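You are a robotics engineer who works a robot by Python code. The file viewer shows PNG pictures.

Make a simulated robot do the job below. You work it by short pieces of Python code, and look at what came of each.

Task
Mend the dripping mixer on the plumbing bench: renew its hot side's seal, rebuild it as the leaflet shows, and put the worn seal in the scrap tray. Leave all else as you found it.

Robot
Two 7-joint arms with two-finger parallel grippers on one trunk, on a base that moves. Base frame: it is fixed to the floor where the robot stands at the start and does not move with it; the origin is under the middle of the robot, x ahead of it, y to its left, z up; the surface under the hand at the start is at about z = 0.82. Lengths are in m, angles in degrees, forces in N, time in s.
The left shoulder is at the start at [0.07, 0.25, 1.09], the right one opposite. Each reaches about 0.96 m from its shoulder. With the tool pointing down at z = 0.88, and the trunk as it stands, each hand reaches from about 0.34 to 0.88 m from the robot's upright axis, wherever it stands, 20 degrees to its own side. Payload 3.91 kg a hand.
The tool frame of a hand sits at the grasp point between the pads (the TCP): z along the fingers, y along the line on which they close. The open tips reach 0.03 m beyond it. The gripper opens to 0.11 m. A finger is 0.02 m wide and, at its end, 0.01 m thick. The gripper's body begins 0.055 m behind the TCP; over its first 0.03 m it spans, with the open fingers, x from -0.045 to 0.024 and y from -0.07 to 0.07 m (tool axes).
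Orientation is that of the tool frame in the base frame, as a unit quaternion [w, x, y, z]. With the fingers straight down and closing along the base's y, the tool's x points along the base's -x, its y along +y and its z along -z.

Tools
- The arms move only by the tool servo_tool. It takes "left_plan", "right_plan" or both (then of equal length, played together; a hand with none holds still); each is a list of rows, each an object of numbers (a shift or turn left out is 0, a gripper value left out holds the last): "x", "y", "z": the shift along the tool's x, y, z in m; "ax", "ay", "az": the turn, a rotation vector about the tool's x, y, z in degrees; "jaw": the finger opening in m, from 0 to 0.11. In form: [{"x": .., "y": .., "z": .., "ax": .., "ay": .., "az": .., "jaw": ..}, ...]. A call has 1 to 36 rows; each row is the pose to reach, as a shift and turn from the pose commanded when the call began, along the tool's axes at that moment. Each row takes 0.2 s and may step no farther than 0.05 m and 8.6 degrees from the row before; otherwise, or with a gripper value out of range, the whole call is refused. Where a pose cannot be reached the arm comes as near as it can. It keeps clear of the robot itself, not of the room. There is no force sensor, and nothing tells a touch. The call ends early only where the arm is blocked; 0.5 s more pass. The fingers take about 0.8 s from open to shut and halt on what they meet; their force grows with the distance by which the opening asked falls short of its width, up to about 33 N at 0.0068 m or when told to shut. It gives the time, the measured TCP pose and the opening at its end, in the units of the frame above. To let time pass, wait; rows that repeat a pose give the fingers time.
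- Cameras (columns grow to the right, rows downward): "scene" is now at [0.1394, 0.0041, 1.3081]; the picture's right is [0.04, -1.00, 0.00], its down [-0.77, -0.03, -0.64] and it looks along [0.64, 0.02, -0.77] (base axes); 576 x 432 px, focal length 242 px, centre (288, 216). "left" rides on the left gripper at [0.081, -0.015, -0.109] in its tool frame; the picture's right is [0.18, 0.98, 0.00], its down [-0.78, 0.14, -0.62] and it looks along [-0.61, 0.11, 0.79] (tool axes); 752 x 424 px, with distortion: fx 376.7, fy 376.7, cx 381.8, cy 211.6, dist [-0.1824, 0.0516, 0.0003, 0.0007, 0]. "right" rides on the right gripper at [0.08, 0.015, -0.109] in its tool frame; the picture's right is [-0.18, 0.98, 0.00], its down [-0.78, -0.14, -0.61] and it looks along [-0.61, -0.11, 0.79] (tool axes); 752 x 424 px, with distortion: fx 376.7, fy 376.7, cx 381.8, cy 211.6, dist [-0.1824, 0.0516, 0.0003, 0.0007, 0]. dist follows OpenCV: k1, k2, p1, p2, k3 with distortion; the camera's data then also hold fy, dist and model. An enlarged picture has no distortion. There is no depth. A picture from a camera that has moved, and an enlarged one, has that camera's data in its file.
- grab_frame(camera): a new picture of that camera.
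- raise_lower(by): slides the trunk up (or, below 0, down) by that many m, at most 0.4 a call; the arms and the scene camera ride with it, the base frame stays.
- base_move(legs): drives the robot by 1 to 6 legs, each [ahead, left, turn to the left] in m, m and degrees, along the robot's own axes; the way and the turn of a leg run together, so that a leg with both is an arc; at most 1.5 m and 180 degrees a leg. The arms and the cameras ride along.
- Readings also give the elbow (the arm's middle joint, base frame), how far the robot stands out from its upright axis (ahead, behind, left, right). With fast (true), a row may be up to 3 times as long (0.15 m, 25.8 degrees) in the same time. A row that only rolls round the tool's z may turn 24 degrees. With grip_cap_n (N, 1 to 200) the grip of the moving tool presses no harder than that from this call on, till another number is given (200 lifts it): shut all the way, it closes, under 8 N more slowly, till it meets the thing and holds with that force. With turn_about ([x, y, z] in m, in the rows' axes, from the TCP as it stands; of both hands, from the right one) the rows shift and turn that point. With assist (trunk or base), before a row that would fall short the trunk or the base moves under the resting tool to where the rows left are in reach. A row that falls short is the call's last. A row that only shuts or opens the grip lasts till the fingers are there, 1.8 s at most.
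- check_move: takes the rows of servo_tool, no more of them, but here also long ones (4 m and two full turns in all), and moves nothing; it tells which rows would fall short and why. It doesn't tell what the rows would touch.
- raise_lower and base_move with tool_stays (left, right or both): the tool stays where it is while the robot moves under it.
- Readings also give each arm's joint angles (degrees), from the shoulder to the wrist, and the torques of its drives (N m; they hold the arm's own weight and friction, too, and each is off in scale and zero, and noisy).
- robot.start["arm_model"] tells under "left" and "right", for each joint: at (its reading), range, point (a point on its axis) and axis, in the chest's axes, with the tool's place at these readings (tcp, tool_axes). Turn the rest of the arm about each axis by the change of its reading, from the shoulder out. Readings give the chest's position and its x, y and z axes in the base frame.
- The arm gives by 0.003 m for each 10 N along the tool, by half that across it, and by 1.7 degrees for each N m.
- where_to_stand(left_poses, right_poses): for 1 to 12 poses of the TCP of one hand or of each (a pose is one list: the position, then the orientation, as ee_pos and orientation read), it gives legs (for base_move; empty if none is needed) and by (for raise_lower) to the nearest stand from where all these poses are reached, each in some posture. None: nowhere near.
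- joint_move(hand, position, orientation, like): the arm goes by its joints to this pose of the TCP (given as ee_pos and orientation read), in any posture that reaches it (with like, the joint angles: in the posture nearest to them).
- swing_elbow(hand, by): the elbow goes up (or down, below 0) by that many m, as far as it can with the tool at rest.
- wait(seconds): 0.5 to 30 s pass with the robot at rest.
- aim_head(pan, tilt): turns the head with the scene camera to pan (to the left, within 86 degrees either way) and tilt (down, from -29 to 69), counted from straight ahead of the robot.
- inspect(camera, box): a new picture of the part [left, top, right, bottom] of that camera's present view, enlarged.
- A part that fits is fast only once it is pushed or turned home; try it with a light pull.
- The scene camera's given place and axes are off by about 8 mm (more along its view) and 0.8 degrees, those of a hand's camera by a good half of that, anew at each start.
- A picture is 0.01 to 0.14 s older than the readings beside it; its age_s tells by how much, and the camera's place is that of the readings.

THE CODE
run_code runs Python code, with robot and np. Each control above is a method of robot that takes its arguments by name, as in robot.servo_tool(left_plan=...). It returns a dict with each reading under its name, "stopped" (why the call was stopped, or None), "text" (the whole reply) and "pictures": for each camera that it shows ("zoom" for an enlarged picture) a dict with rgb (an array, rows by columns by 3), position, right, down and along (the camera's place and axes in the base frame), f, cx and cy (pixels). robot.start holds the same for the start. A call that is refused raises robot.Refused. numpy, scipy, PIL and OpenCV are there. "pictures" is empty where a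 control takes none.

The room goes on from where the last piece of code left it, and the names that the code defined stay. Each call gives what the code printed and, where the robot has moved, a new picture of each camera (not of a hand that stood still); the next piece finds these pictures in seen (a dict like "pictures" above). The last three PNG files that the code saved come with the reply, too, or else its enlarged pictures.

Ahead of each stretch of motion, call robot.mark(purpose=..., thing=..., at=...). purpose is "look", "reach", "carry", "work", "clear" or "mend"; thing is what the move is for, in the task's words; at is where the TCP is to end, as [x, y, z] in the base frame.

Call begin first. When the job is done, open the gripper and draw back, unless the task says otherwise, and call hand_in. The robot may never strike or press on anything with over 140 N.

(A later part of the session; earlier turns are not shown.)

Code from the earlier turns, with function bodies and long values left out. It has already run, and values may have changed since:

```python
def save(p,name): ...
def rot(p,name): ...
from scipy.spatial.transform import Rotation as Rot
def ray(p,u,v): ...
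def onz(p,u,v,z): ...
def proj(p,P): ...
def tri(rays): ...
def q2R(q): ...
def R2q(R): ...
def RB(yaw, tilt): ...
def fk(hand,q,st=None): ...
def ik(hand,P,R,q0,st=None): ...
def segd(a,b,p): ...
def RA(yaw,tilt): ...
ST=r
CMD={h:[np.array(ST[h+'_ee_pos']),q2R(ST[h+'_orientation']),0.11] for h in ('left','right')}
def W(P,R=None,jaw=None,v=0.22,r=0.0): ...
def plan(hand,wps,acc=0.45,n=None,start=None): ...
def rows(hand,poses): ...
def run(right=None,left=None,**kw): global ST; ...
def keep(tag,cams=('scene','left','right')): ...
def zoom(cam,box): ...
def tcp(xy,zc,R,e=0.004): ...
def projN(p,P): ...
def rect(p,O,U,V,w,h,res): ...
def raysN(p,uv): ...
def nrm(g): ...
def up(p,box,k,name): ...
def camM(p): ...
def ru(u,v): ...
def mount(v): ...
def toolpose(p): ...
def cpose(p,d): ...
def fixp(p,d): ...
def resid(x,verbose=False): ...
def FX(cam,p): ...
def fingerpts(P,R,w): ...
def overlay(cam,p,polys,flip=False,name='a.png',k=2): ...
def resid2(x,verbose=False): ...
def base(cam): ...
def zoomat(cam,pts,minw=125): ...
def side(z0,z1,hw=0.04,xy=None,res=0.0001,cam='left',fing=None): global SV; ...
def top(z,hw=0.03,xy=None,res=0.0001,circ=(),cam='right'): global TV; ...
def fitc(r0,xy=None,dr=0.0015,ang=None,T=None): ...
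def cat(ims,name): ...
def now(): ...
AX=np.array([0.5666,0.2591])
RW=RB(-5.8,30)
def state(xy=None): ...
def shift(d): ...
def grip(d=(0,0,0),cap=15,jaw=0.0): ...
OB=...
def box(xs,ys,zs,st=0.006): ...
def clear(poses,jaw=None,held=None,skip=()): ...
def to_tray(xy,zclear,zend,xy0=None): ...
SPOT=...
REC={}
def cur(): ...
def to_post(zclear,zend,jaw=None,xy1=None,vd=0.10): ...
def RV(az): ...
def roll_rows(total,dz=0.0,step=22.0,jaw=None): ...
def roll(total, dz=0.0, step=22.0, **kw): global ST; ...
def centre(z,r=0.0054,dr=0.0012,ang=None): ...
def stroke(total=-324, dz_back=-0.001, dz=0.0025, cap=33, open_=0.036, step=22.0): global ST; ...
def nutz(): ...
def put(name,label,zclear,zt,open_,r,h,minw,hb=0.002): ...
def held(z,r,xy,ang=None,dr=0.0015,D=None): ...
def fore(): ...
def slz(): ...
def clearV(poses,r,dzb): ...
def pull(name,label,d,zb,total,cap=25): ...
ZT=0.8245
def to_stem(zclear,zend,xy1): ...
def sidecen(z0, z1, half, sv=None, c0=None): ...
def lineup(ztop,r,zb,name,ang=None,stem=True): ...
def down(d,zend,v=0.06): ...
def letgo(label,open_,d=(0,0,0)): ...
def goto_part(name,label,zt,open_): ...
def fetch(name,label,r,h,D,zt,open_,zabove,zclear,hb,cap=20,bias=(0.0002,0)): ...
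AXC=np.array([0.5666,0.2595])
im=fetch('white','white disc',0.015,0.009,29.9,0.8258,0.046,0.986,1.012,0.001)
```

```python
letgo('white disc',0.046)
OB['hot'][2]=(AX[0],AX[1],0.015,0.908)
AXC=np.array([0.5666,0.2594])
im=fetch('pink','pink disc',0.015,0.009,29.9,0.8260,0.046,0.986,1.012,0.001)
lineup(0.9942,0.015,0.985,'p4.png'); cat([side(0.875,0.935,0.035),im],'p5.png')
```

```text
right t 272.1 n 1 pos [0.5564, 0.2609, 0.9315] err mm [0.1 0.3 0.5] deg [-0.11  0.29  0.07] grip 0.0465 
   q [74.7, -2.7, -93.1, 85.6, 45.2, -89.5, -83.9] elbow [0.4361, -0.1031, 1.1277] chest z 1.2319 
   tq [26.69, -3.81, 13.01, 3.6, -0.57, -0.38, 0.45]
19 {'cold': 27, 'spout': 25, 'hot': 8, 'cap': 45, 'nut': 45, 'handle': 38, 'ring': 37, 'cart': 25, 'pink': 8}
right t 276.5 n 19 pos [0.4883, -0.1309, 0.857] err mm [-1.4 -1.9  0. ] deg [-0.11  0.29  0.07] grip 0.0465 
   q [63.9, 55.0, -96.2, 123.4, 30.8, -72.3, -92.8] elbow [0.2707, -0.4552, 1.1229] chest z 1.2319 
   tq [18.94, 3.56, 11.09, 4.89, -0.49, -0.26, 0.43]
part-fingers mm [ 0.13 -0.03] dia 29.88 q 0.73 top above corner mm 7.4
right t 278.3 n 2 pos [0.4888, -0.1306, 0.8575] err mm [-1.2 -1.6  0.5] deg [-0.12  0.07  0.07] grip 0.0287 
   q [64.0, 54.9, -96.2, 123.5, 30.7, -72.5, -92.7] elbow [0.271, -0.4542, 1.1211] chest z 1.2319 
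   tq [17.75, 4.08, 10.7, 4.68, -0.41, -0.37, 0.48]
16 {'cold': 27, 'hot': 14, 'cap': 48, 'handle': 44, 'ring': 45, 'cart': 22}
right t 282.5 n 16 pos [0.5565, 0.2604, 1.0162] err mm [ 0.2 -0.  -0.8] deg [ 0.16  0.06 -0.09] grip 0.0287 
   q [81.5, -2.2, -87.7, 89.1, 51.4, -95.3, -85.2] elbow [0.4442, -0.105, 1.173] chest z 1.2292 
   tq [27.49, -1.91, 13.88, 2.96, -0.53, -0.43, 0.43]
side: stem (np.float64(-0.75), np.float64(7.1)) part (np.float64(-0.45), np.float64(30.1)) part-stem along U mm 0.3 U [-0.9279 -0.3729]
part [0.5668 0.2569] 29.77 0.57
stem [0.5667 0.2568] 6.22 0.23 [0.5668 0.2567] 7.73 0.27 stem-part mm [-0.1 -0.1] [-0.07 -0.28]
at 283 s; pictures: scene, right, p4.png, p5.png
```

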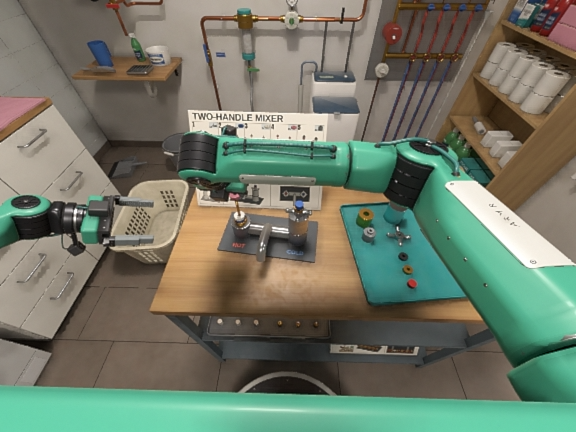

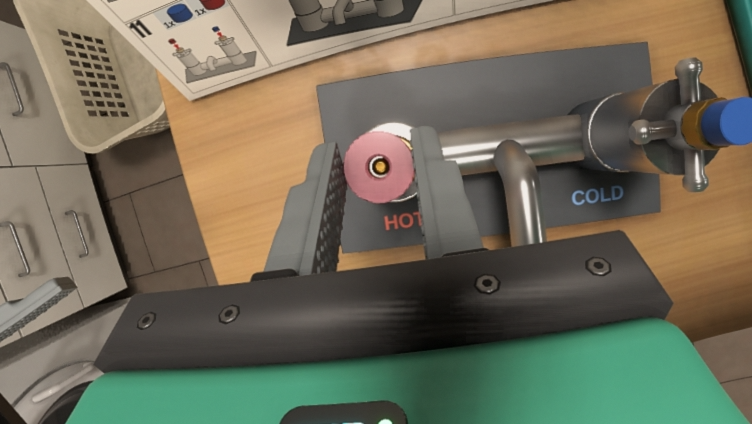

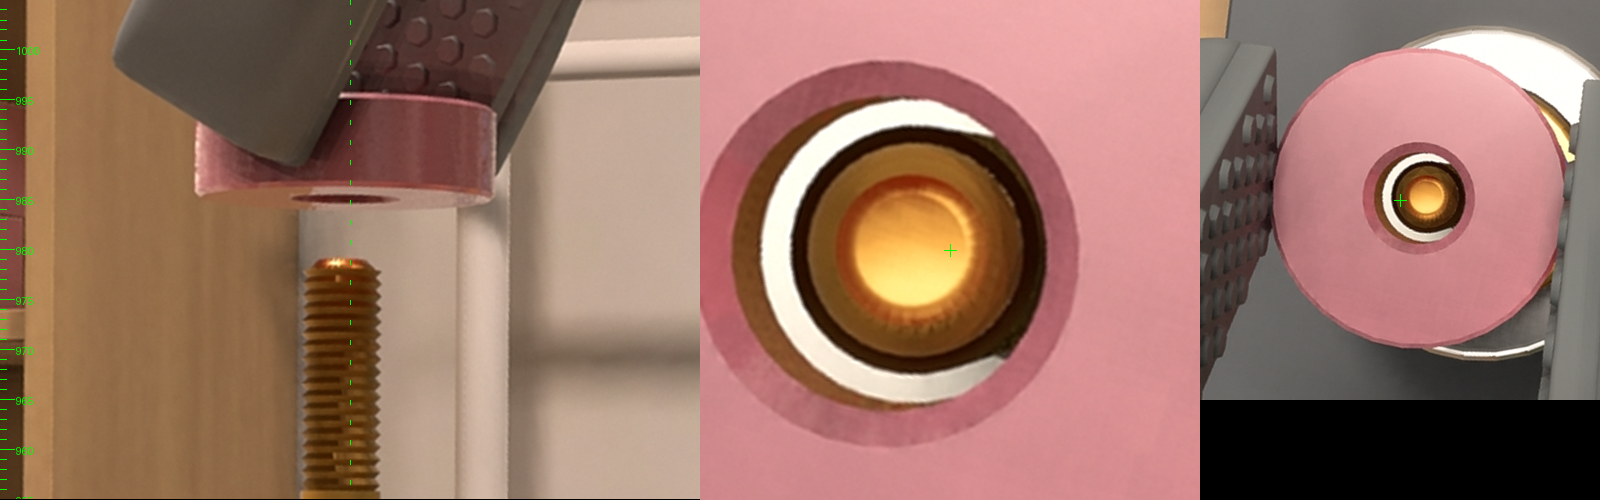

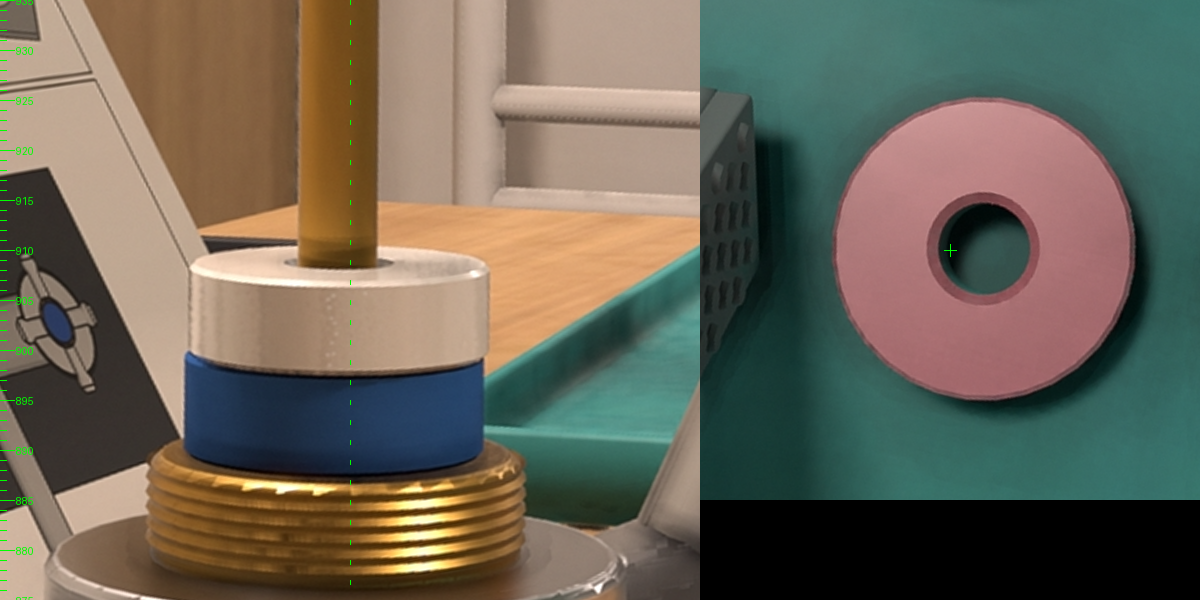

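```python
down([0.0,0.0009],0.9094)
cat([side(0.875,0.935,0.035),top(0.917,0.03,res=0.0001)],'p6.png')
```

```text
right t 284.9 n 10 pos [0.5575, 0.2588, 0.9423] err mm [ 1.2 -2.5  1.9] deg [ 0.16  0.06 -0.09] grip 0.0287 
   q [75.9, -2.4, -92.8, 86.5, 46.0, -90.0, -83.7] elbow [0.4373, -0.1049, 1.1317] chest z 1.2292 
   tq [26.06, -3.26, 12.75, 3.3, -0.43, -0.32, 0.44]
at 285 s; pictures: scene, right, p6.png
```

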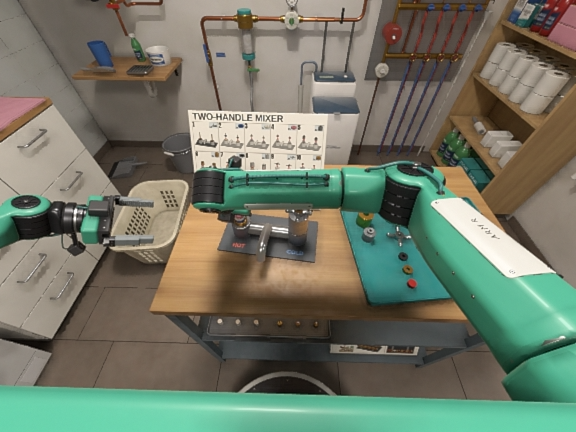

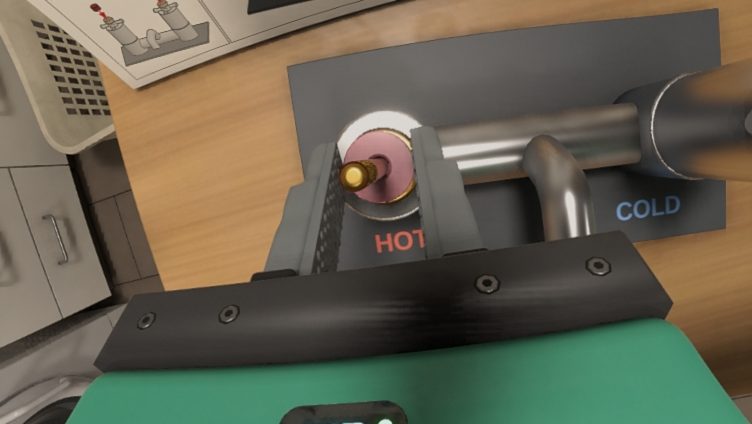

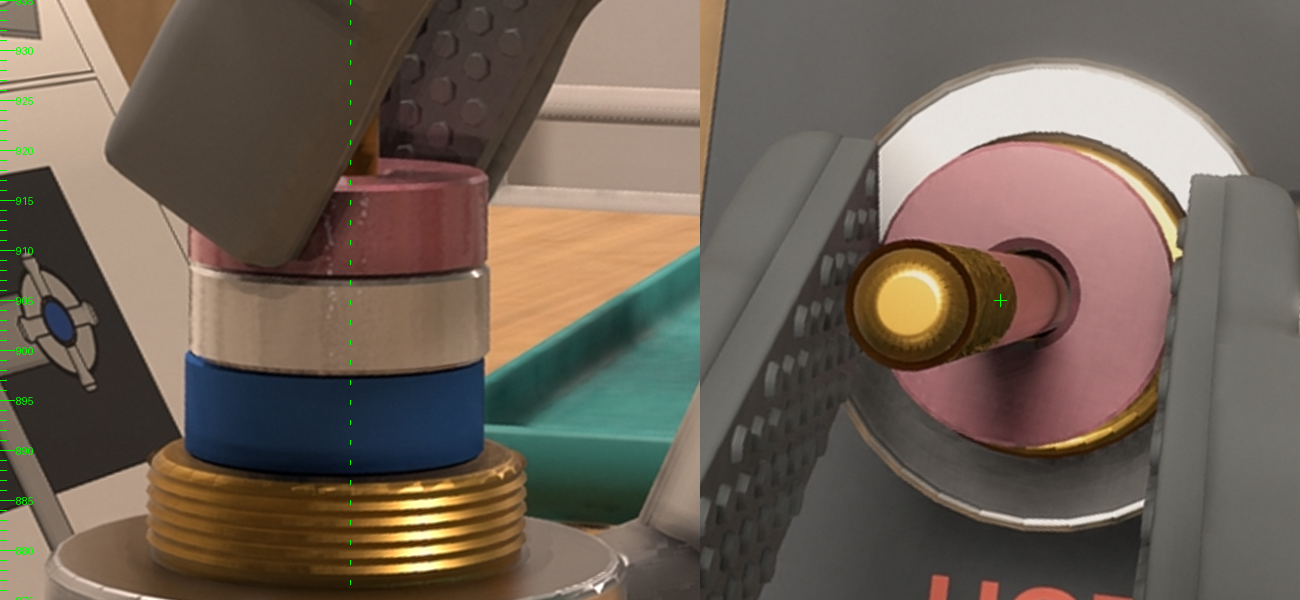

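```python
def lineup(ztop,r,zb,name,ang=None,zs=(0.966,0.976),rs=0.0037,zlo=0.955,zhi=1.005,r2=None):
    s=side(zlo,zhi,r+0.02); a=sidecen(zs[0],zs[1],rs); b=sidecen(zb+0.003,zb+0.005,r); print('side: stem',a,'part',b,'part-stem along U mm',round(b[0]-a[0],2))
    t1=top(ztop,max(0.02,(r2 or r)+0.005)); c,d,q=fitc(r2 or r,dr=0.003,ang=ang); print('part',c,d,q)
    t2=top(0.9783,0.008,xy=c,res=0.000032)
    cat([s,t2,t1],name)
letgo('pink disc',0.046)
OB['hot'][2]=(AX[0],AX[1],0.015,0.917)
AXC=np.array([0.5666,0.2598])
im=fetch('cart','grey cartridge',0.0178,0.0312,35.7,0.8350,0.052,0.967,1.022,0.0101,cap=25)
lineup(0.9962,0.018,0.957,'c4.png',zs=(0.935,0.95),rs=0.004,zlo=0.925,zhi=0.995,r2=0.009); cat([side(0.875,0.935,0.035),im],'c5.png')
```

```text
right t 286.3 n 1 pos [0.5566, 0.2601, 0.94] err mm [ 0.3 -1.2 -0.4] deg [ 0.02  0.06 -0.01] grip 0.0456 
   q [75.8, -2.7, -92.8, 86.2, 46.0, -90.0, -83.8] elbow [0.4369, -0.0996, 1.1312] chest z 1.2292 
   tq [26.81, -3.34, 13.07, 3.74, -0.72, -0.29, 0.44]
18 {'cold': 27, 'spout': 30, 'hot': 7, 'handle': 22, 'sleeve': 26, 'cart': 8}
right t 290.4 n 18 pos [0.5446, -0.1258, 0.8662] err mm [-0.1 -1.8  0.2] deg [-0.06  0.07 -0.15] grip 0.0516 
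   q [65.3, 51.4, -92.5, 115.5, 35.8, -70.6, -98.4] elbow [0.29, -0.4393, 1.124] chest z 1.2317 
   tq [20.44, 3.07, 12.1, 4.73, -0.59, -0.29, 0.44]
part-fingers mm [-0.9   0.22] dia 35.69 q 0.88 top above corner mm 19.2
right t 291.8 n 2 pos [0.5438, -0.1256, 0.8674] err mm [-0.2 -1.9  1.4] deg [-0.13  0.29 -0.29] grip 0.035 
   q [65.3, 51.4, -92.5, 115.6, 35.9, -70.9, -98.3] elbow [0.29, -0.4393, 1.124] chest z 1.2317 
   tq [19.7, 3.52, 11.48, 4.46, -0.4, -0.13, 0.45]
19 {'cold': 28, 'hot': 13, 'handle': 31, 'sleeve': 19}
right t 295.9 n 19 pos [0.5564, 0.2602, 0.9982] err mm [ 0.1 -0.6  0.2] deg [-0.16  0.29 -0.18] grip 0.035 
   q [80.4, -2.5, -89.1, 88.3, 50.7, -94.2, -84.8] elbow [0.4444, -0.1002, 1.1591] chest z 1.2273 
   tq [26.88, -2.33, 13.37, 3.62, -0.72, -0.36, 0.5]
side: stem (np.float64(-1.1), np.float64(8.0)) part (np.float64(-1.3), np.float64(36.0)) part-stem along U mm -0.2
part [0.5666 0.258 ] 17.45 0.58
at 296 s; pictures: scene, right, c4.png, c5.png
```

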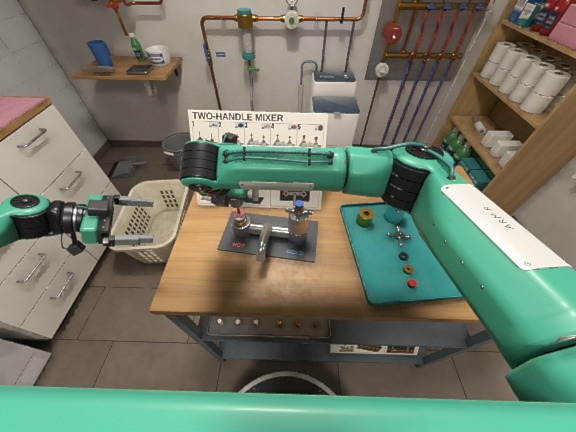

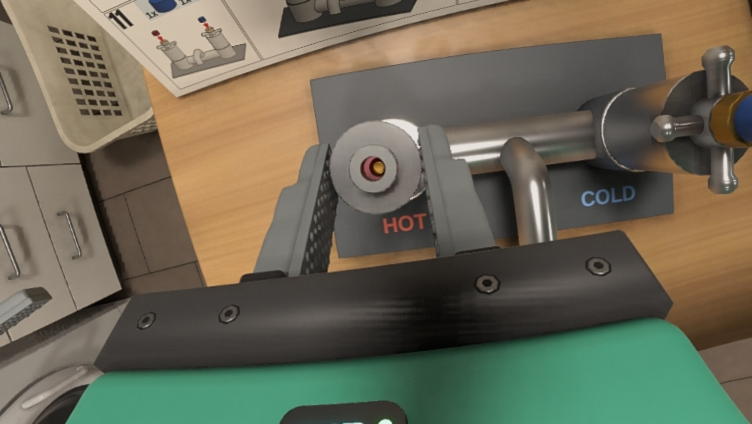

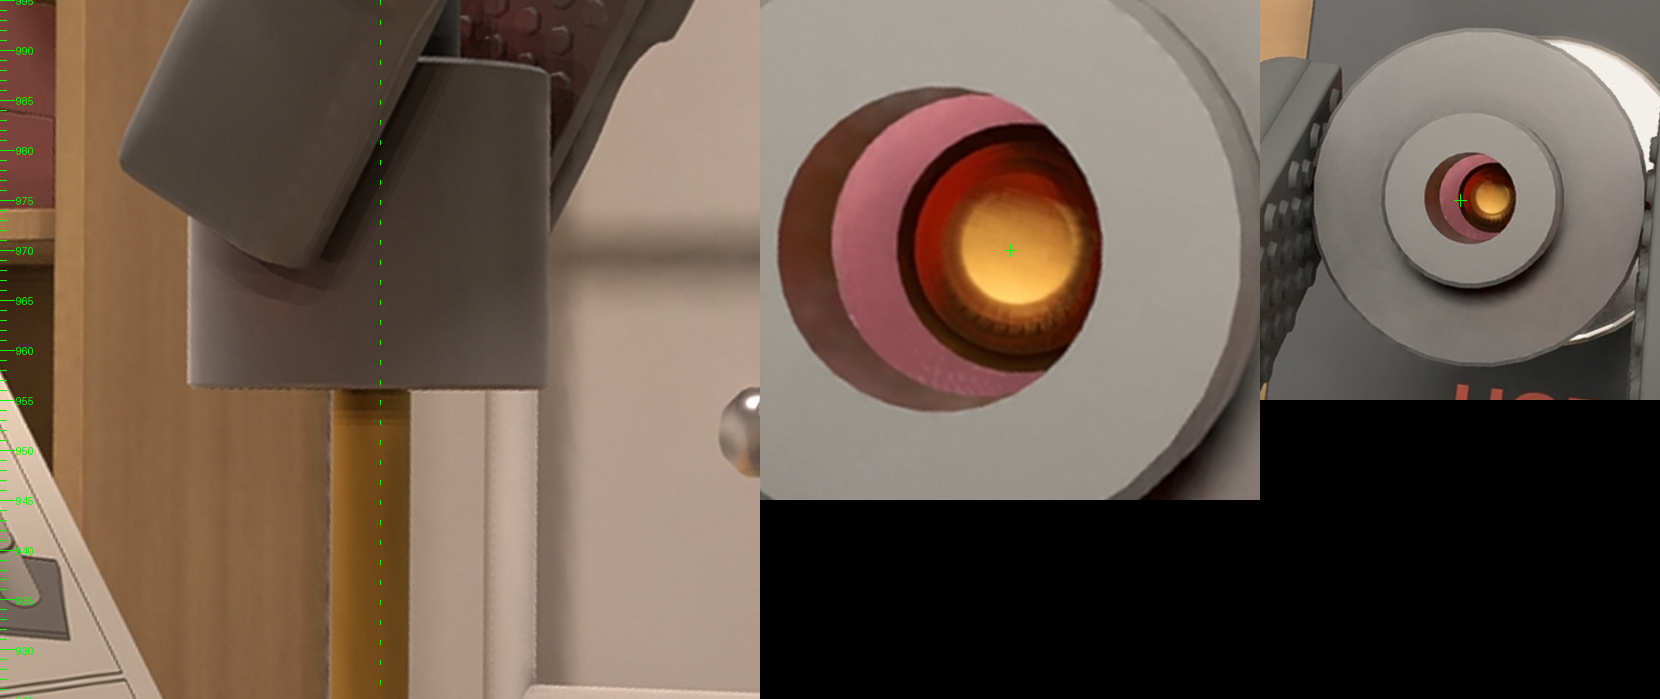

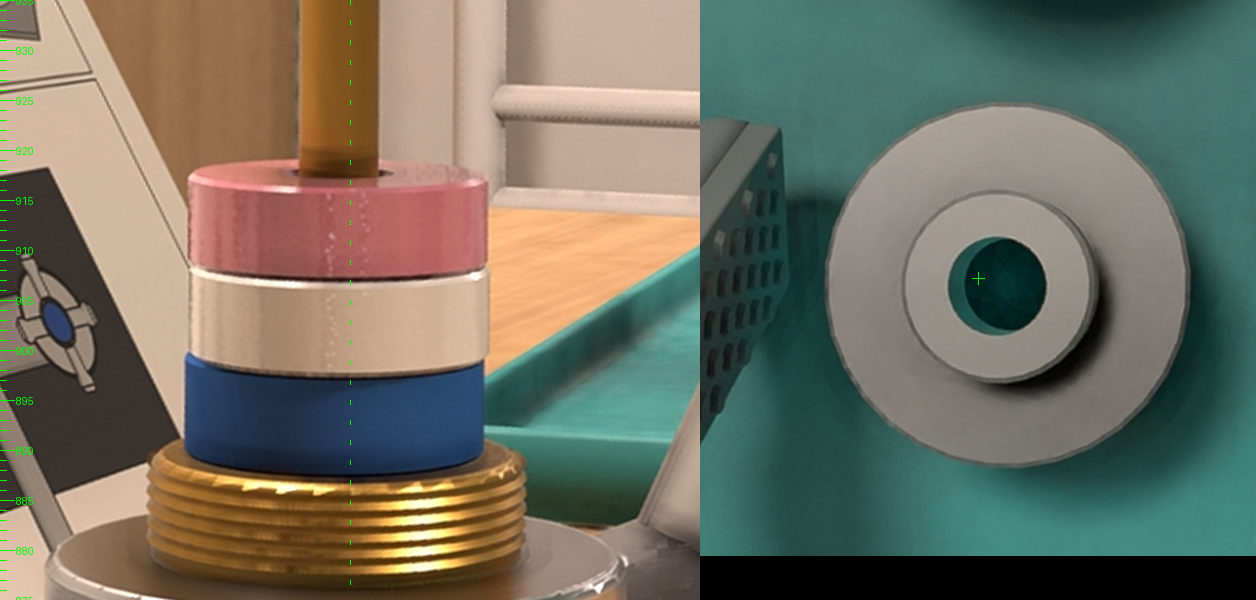

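```python
down([0.0,-0.0003],0.9010,v=0.035)
cat([side(0.865,0.935,0.035),top(0.921,0.035,res=0.0001)],'c6.png')
```

```text
right t 298.3 n 11 pos [0.5558, 0.2604, 0.9325] err mm [-0.5 -0.1  0.5] deg [-0.16  0.4  -0.19] grip 0.035 
   q [75.6, -2.7, -93.3, 85.7, 46.1, -89.5, -83.7] elbow [0.4367, -0.1, 1.1282] chest z 1.2273 
   tq [26.86, -3.33, 13.19, 3.62, -0.68, -0.32, 0.48]
at 298 s; pictures: scene, right, c6.png
```

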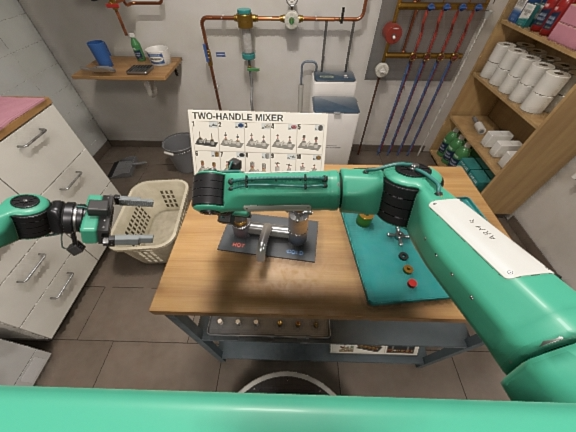

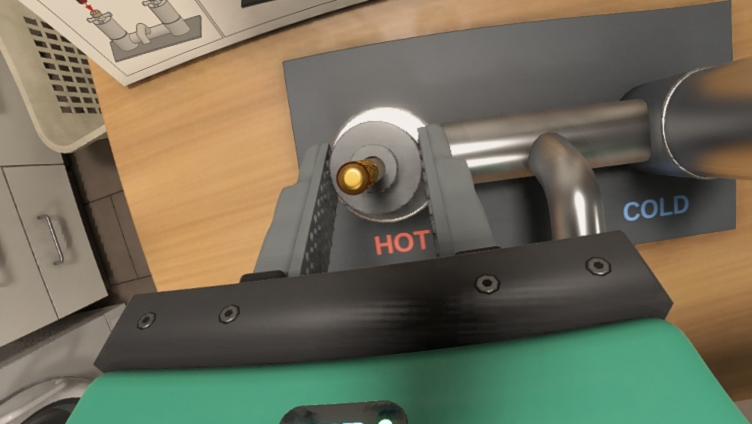

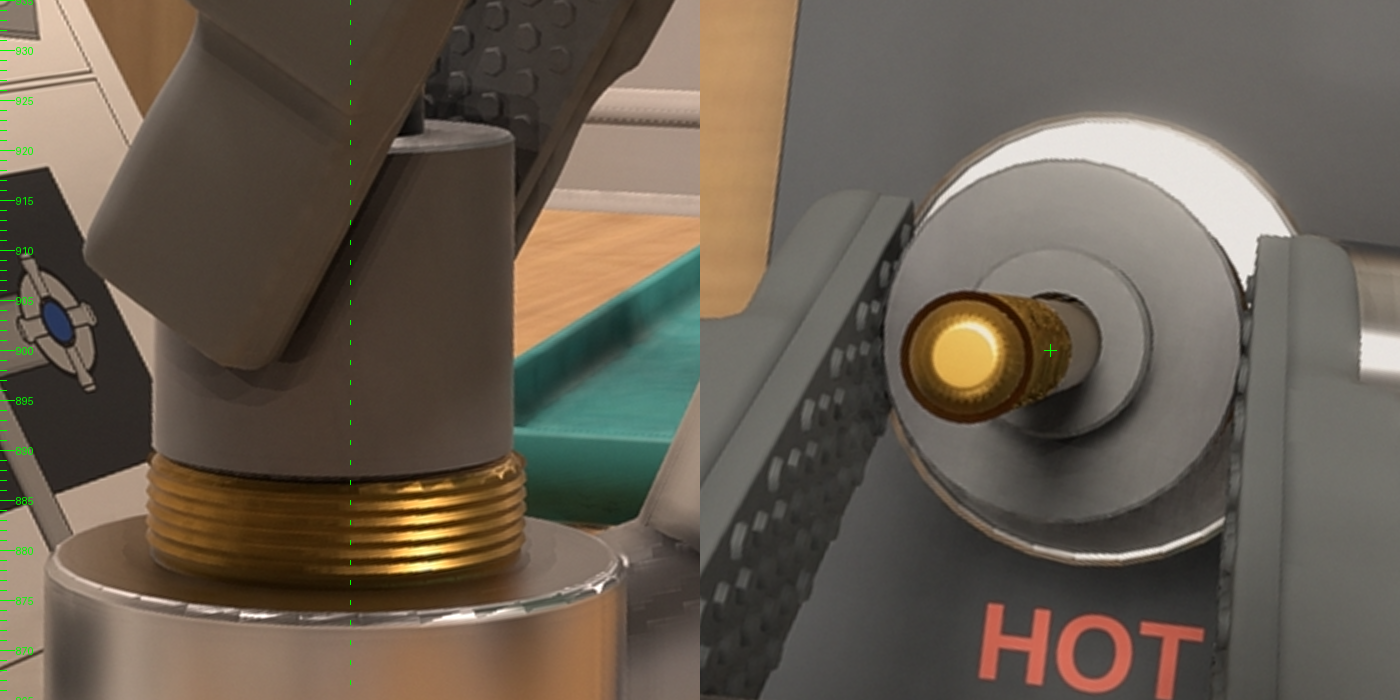

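```python
letgo('grey cartridge',0.054,d=(-0.00035,-0.00015,0))
OB['hot']=[(AX[0],AX[1],0.029,0.878),(AX[0],AX[1],0.018,0.921),(AX[0],AX[1],0.009,0.929),(AX[0],AX[1],0.004,0.9785)]
xy=np.array(SPOT['sleeve']); c=cur(); mid=c[:2]+(c[1]-0.015)/(c[1]-xy[1])*(xy-c[:2]); zt=0.8800
wp=[W(tcp(c[:2],1.012,RW),RW,v=0.14,r=0.018),W([*mid,1.045],RB(-5.8,10),0.064,v=0.24,r=0.06),W([*xy,0.945],RV(-5.8),v=0.24,r=0.025),W([*xy,zt],v=0.09)]
pr=plan('right',wp); c1=clear(pr); print(len(pr),c1); assert min(c1.values())>=6
robot.mark(purpose='reach',thing='brass sleeve',at=[*xy,zt])
run(right=pr)
def cenV(z,r,xy,D,dr=0.002,ang=None,hw=None):
    im=top(z,hw or r+0.008,xy=xy); c,d,q=fitc(r,dr=dr,ang=ang); P,R=toolpose(base('right')); o=TV['Z']['position']
    X=o+(np.r_[c,z]-o)*D/d; t=R.T@(X-P); e=R@np.r_[t[:2],0]
    print('in tool mm',(t*1000).round(2),'world',(e[:2]*1000).round(2),'dia',d,q); return im,e
i1,e1=cenV(0.8685,0.0233,xy,46.8); i2,e2=cenV(0.8685,0.01,xy,19.8)
cat([side(0.865,0.935,0.035),i1],'b10.png')
```

```text
right t 299.0 n 2 pos [0.5568, 0.261, 0.9318] err mm [ 0.8  0.6 -0.2] deg [-0.11 -0.18 -0.04] grip 0.054 
   q [75.6, -2.7, -93.5, 86.1, 45.7, -89.6, -83.3] elbow [0.4367, -0.1, 1.1282] chest z 1.2273 
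   tq [26.7, -3.51, 12.93, 3.6, -0.53, -0.38, 0.46]
18 {'cold': 29, 'spout': 21, 'hot': 9, 'handle': 35, 'shroud': 23, 'sleeve': 9}
right t 303.1 n 18 pos [0.6153, -0.1225, 0.8801] err mm [ 0.3 -0.5  0.1] deg [-0.22  0.13 -0.04] grip 0.0639 
   q [67.9, 39.7, -80.4, 87.7, 73.1, -84.6, -126.9] elbow [0.3486, -0.3807, 1.1127] chest z 1.2292 
   tq [27.34, 2.25, 13.24, 4.1, -0.11, -0.25, 0.47]
in tool mm [ 0.1   0.73 10.97] world [ 0.02 -0.74] dia 46.74 1.0
in tool mm [-0.43  0.63 11.85] world [-0.49 -0.58] dia 19.63 1.0
at 303 s; pictures: scene, right, b10.png
```

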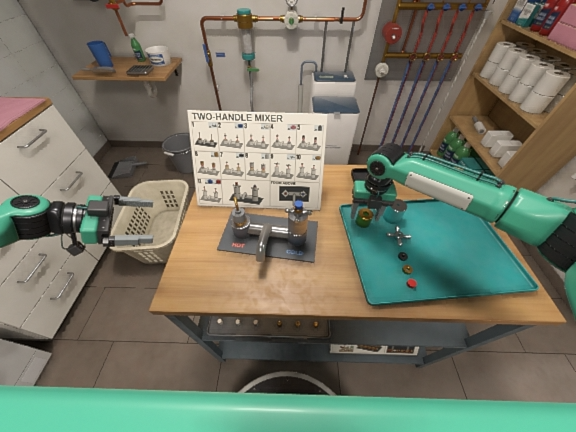

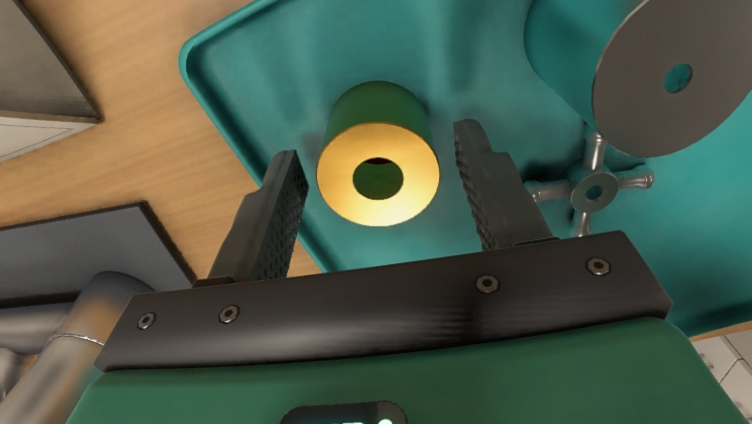

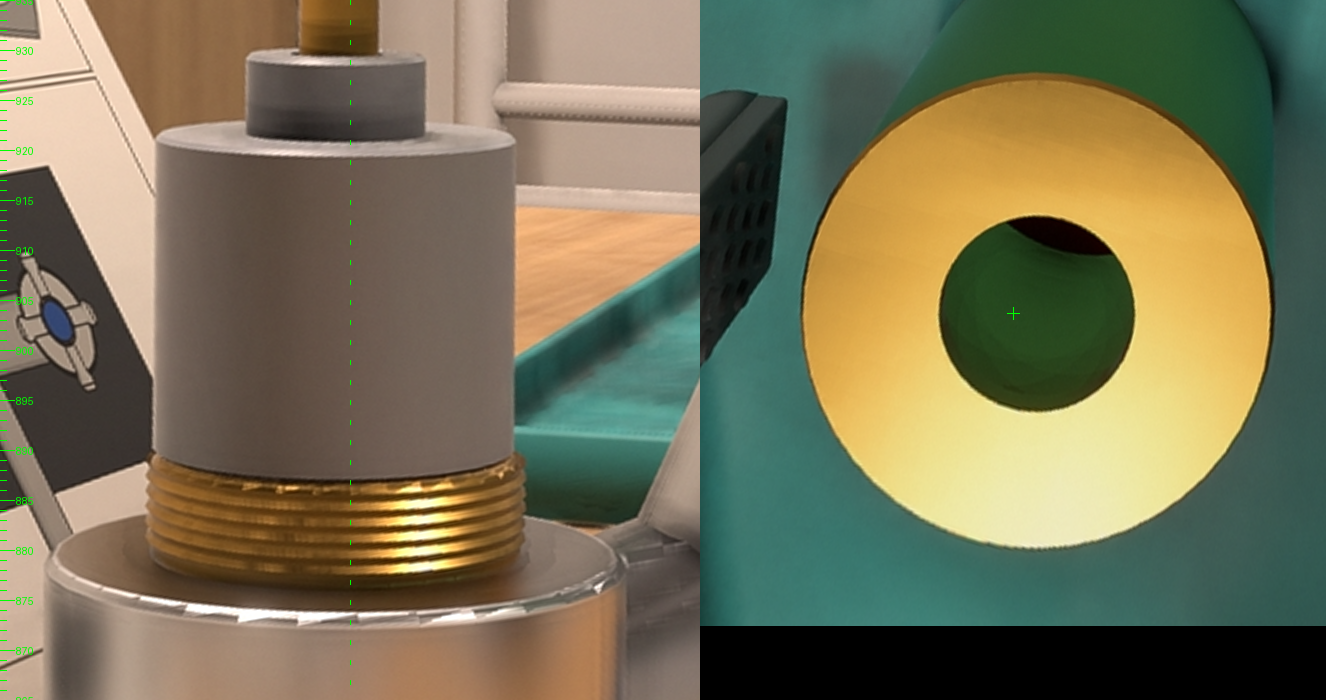

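```python
xy1=np.array([0.5660,0.2590])
robot.mark(purpose='carry',thing='brass sleeve onto the cartridge',at=[*xy1,0.9425])
r=grip([-0.0002,-0.0007,0],cap=33); assert r['right_grip_width']>0.044
del OB['sleeve']; xy=CMD['right'][0][:2].copy(); mid=xy1+(xy1[1]-0.01)/(xy1[1]-xy[1])*(xy-xy1)
wp=[W([*xy,0.95],v=0.12,r=0.03),W([*mid,1.068],RV(15),v=0.24,r=0.06),W([*xy1,1.068],RV(55),v=0.22,r=0.014),W([*xy1,0.9825],v=0.07)]
pr=plan('right',wp); c1=clear(pr,0.047);c2=clearV(pr,0.0235,0.0554); print(len(pr),c1,c2); ck=robot.check_move(right_plan=rows('right',pr))['text']; print(ck)
assert 'every row' in ck and min(c1.values())>8 and min(v for k,v in c2.items() if k!='hot')>8
r=run(right=pr)
s=side(0.895,0.985,0.04); a=sidecen(0.905,0.915,0.018); b=sidecen(0.93,0.935,0.0235); print(a,b)
i1,e1=cenV(0.9712,0.01,AX,19.7,hw=0.03); cs=fitc(0.01)[0]
t2=top(0.9783,0.012,xy=cs,res=0.00004)
cat([s,t2],'b11.png')
```

```text
right t 304.3 n 2 pos [0.616, -0.1239, 0.8796] err mm [ 1.2 -1.2 -0.4] deg [0.01 0.23 0.07] grip 0.0463 
   q [67.8, 39.9, -80.2, 87.7, 73.4, -84.6, -127.1] elbow [0.3493, -0.3797, 1.1108] chest z 1.2292 
   tq [26.52, 2.69, 13.72, 4.15, 0.05, -0.24, 0.48]
20 {'hot': 19, 'handle': 42, 'shroud': 30} {'cold': 29, 'spout': 42, 'hot': 0, 'shroud': 49}
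every row is in reach
right t 308.7 n 20 pos [0.5661, 0.257, 0.9812] err mm [ 0.1 -2.  -1.3] deg [ 0.05  0.15 -0.08] grip 0.0463 
   q [80.4, -3.6, -84.4, 71.2, 79.0, -92.6, -160.9] elbow [0.4447, -0.0949, 1.1637] chest z 1.2261 
   tq [30.59, -2.31, 13.64, 3.57, -0.03, -0.23, 0.51]
(np.float64(-1.5), np.float64(36.0)) (np.float64(-1.2), np.float64(46.8))
in tool mm [ 0.06  0.12 11.05] world [ 0.14 -0.02] dia 19.76 0.97
at 309 s; pictures: scene, right, b11.png
```

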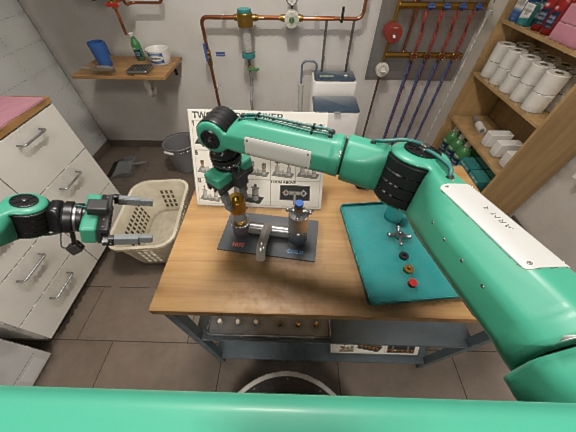

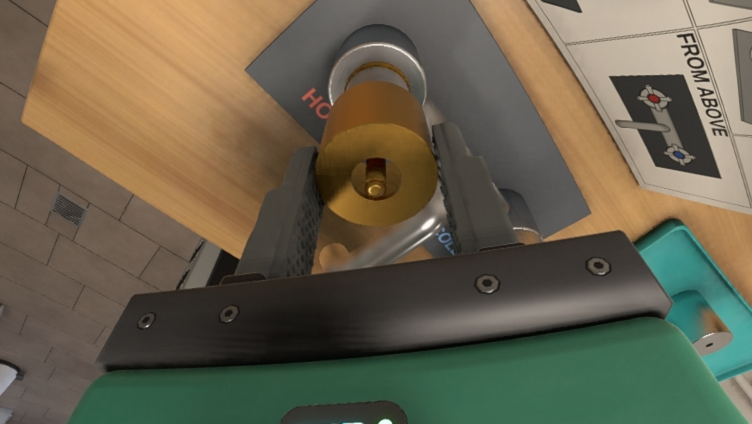

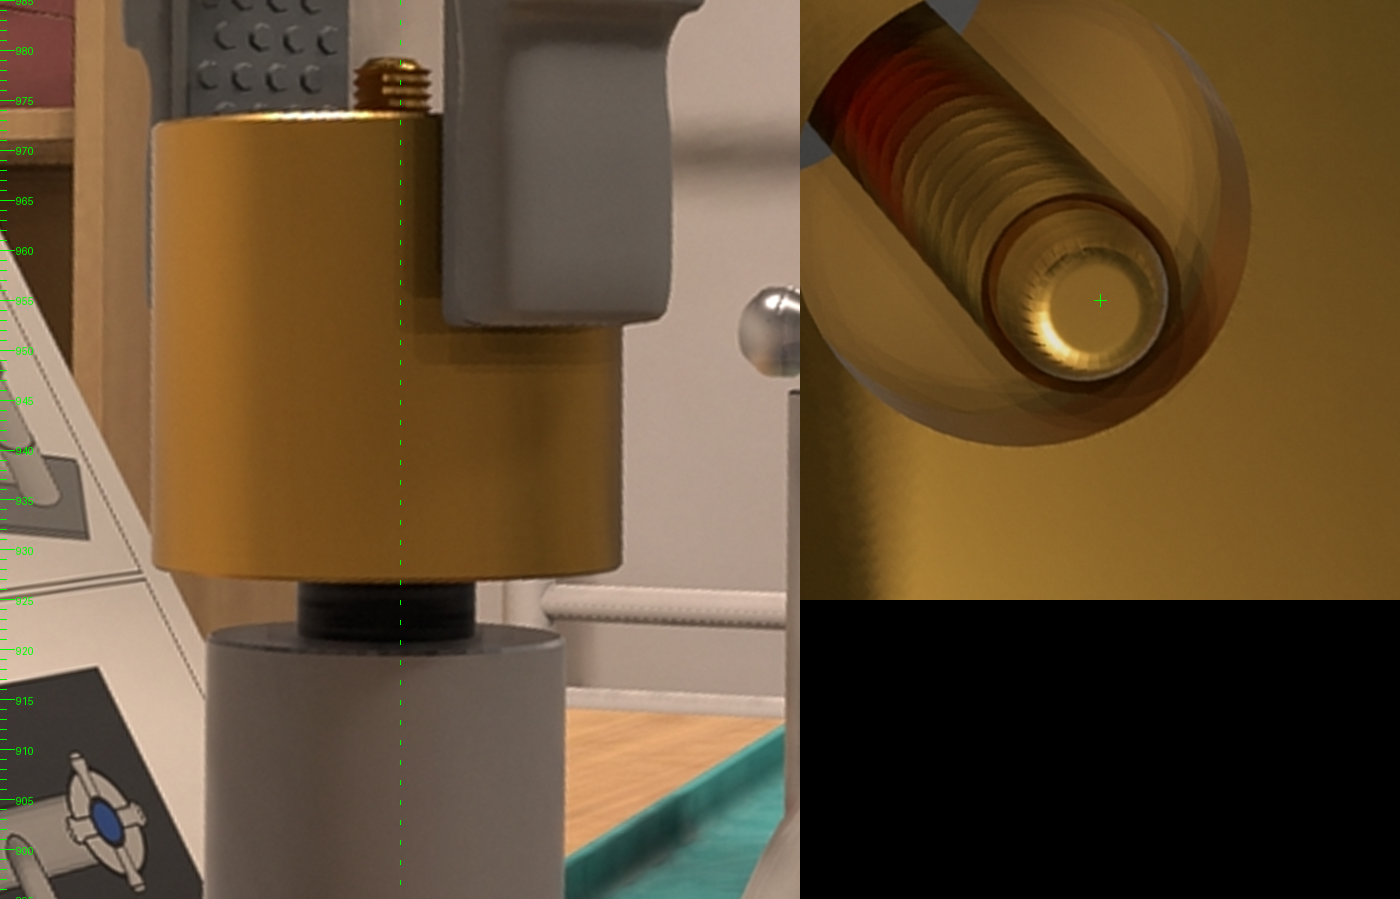

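```python
P,R,j=CMD['right']; xy=P[:2]+[-0.0003,-0.0001]
run(right=plan('right',[W([*xy,P[2]-0.004],v=0.025),W([*xy,0.950],v=0.04),W([*xy,0.9412],v=0.02)]))
im,g1,a,b=slz(); print(g1,a,b); cat([im],'b12.png')
```

```text
right t 310.3 n 7 pos [0.5674, 0.2584, 0.9424] err mm [ 1.7 -0.5  1.2] deg [-0.05  0.1  -0.08] grip 0.0466 
   q [77.3, -3.8, -86.2, 70.1, 76.5, -89.8, -161.5] elbow [0.4414, -0.0944, 1.14] chest z 1.2261 
   tq [29.26, -3.23, 11.89, 3.75, -0.05, -0.27, 0.55]
9.9 565 664
at 310 s; pictures: scene, right, b12.png
```

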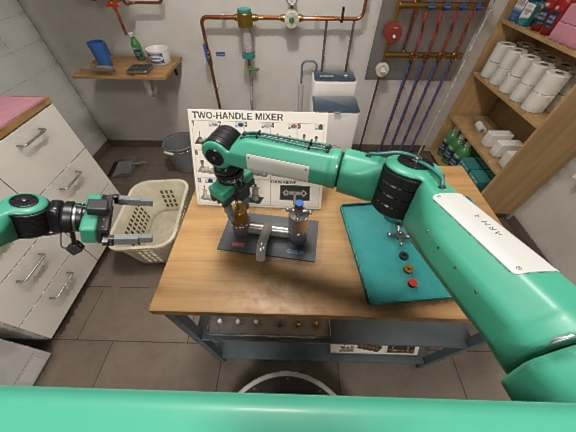

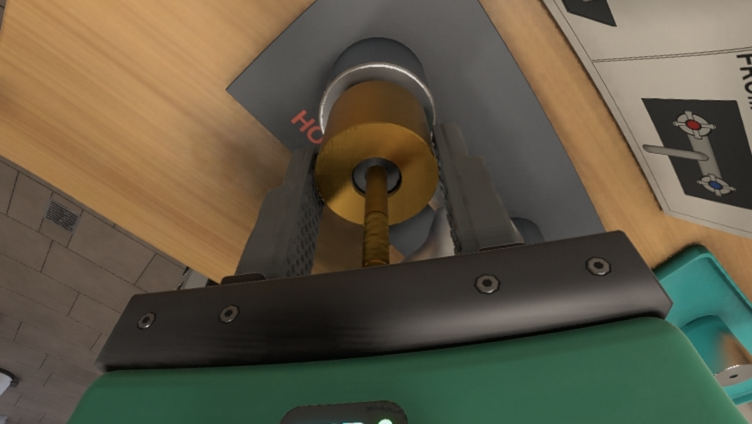

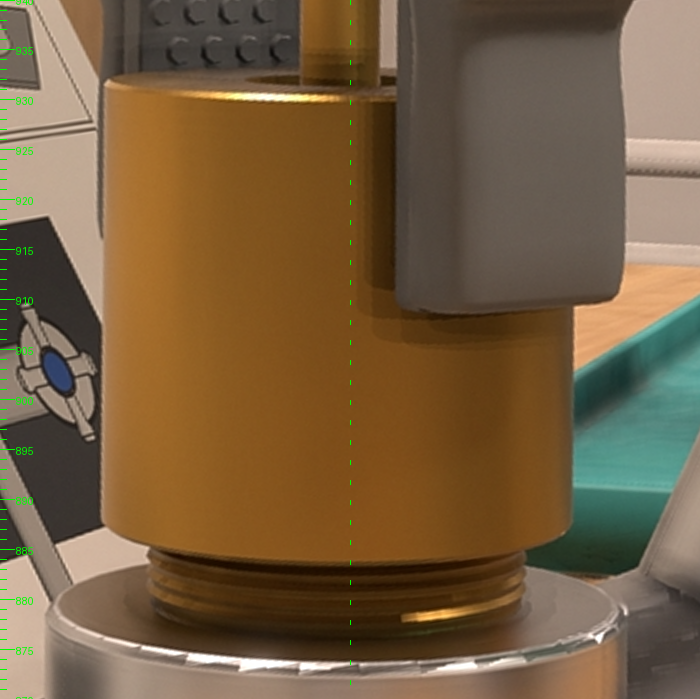

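```python
robot.mark(purpose='work',thing='brass sleeve: screw it home',at=shift([0,0,-0.006]).tolist())
roll(320,dz=-0.0012,step=20)
im,g0,a,b=slz(); print('gap',g0,a,b,'fore',fore(),ST['right_elbow']); ims=[im]
if 8.2<g0<9.0 and fore()>0.11:
    for k in range(2):
        stroke(total=320,dz_back=0.0002,dz=-0.0014,open_=0.058,step=22)
        im,g1,a,b=slz(); ims.append(im); print('gap',g1,a,b,'fore',fore(),ST['right_elbow'])
        if not 1.0<g0-g1<1.75 or ST['stopped'] or fore()<0.11: break
        g0=g1
cat([ims[0],ims[-1]],'b13.png')
```

```text
t 314.0 pos [0.5667, 0.2585, 0.9401] err [ 1.  -0.4  0.1] [-0.08  0.08 -0.06] grip 0.0465 
  q [61.6, -8.1, -63.0, 70.1, 51.4, -105.7, 150.9] tq [26.65, -7.05, 9.66, 6.44, 0.34, -0.79, 0.49]
gap 8.9 576 665 fore 0.126 [0.4007, -0.0677, 1.0456]
34 t 322.1 pos [0.5659, 0.2591, 0.9391] err [0.2 0.2 0.3] [-0.08  0.08 -0.38] grip 0.0463 
  q [62.1, -7.8, -64.1, 70.0, 52.5, -104.9, 151.7] tq [26.17, -6.67, 9.62, 6.15, 0.4, -0.92, 0.49]
gap 7.4 590 664 fore 0.127 [0.3988, -0.068, 1.0502]
34 t 330.1 pos [0.5659, 0.2591, 0.9384] err [0.2 0.2 0.8] [ 0.09 -0.24 -0.38] grip 0.0458 
  q [62.2, -7.6, -64.7, 70.0, 52.8, -104.1, 151.7] tq [25.14, -6.74, 9.37, 5.74, 0.58, -0.74, 0.44]
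gap 6.0 605 665 fore 0.127 [0.4012, -0.068, 1.0534]
at 330 s; pictures: scene, right, b13.png
```

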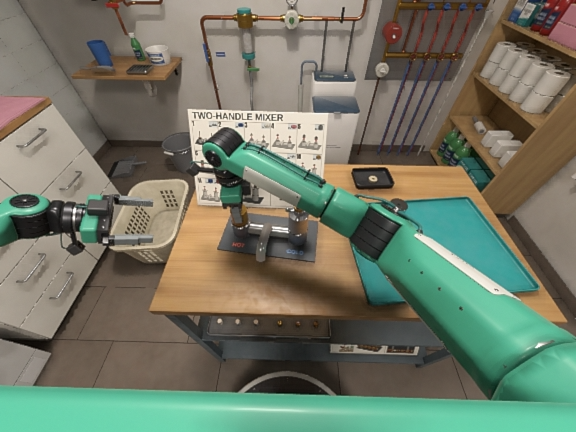

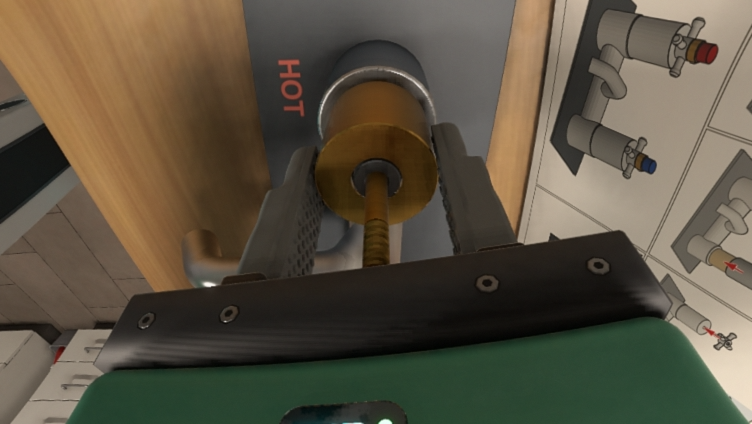

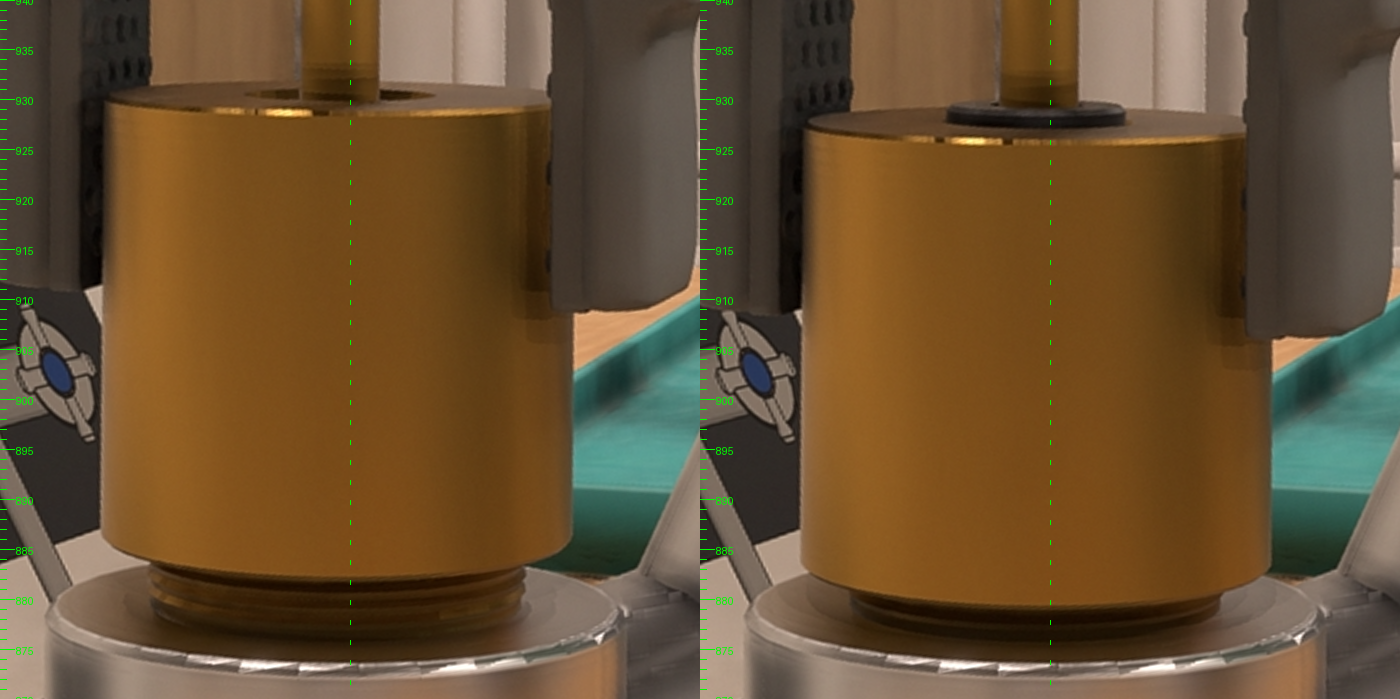

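```python
def stroke2(back,fwd,dz_back,dz,cap=33,open_=0.036,step=22.0,fstep=None):
    global ST
    a=roll_rows(-back,dz_back,step); b=roll_rows(fwd,dz,fstep or step)
    rw=[dict(jaw=open_)]+a+[dict(a[-1],jaw=0.0)]+[dict(az=o['az']-back,z=o.get('z',0)-dz_back) for o in b]
    r=robot.servo_tool(right_plan=rw,grip_cap_n=cap); ST=r
    P,R,j=CMD['right']; CMD['right']=[P-(dz+dz_back)*R[:,2],R@Rot.from_euler('z',fwd-back,degrees=True).as_matrix(),0.0]
    ea=np.degrees(Rot.from_matrix(q2R(r['right_orientation'])@CMD['right'][1].T).as_rotvec())
    if r['stopped']: print('STOPPED',r['text'])
    print(len(rw),'t',r['clock'],'pos',r['right_ee_pos'],'err',((np.array(r['right_ee_pos'])-CMD['right'][0])*1000).round(1),ea.round(2),'grip',r['right_grip_width'],'\n  q',r['right_joint angles'],'tq',r['right_joint torques'])
stroke(total=320,dz_back=0.0005,dz=-0.0013,open_=0.058,step=22)
im0,g1,a,b=slz(); print('gap',g1,a,b,'fore',fore())
if 4.2<g1<5.0:
    stroke2(320,175,0.0004,-0.0006,open_=0.058,fstep=14)
    im,g1,a,b=slz(); print('gap',g1,a,b,'fore',fore()); cat([im0,im],'b14.png')
```

```text
34 t 338.1 pos [0.5666, 0.2585, 0.9369] err [ 0.9 -0.4  0.1] [-0.09  0.24 -0.22] grip 0.0465 
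  q [62.4, -7.5, -65.0, 69.8, 53.3, -104.1, 151.5] tq [26.39, -6.09, 9.71, 6.11, 0.33, -0.91, 0.46]
gap 4.6 619 665 fore 0.126
32 t 345.7 pos [0.5663, 0.2567, 0.9364] err [ 0.6 -2.2 -0.2] [-0.11  0.2   1.18] grip 0.0458 
  q [72.6, -4.3, -80.7, 69.7, 70.0, -93.6, 10.8] tq [29.32, -4.11, 12.77, 3.73, 0.03, 0.12, 1.05]
gap 5.2 616 668 fore 0.146
at 346 s; pictures: scene, right, b14.png
```

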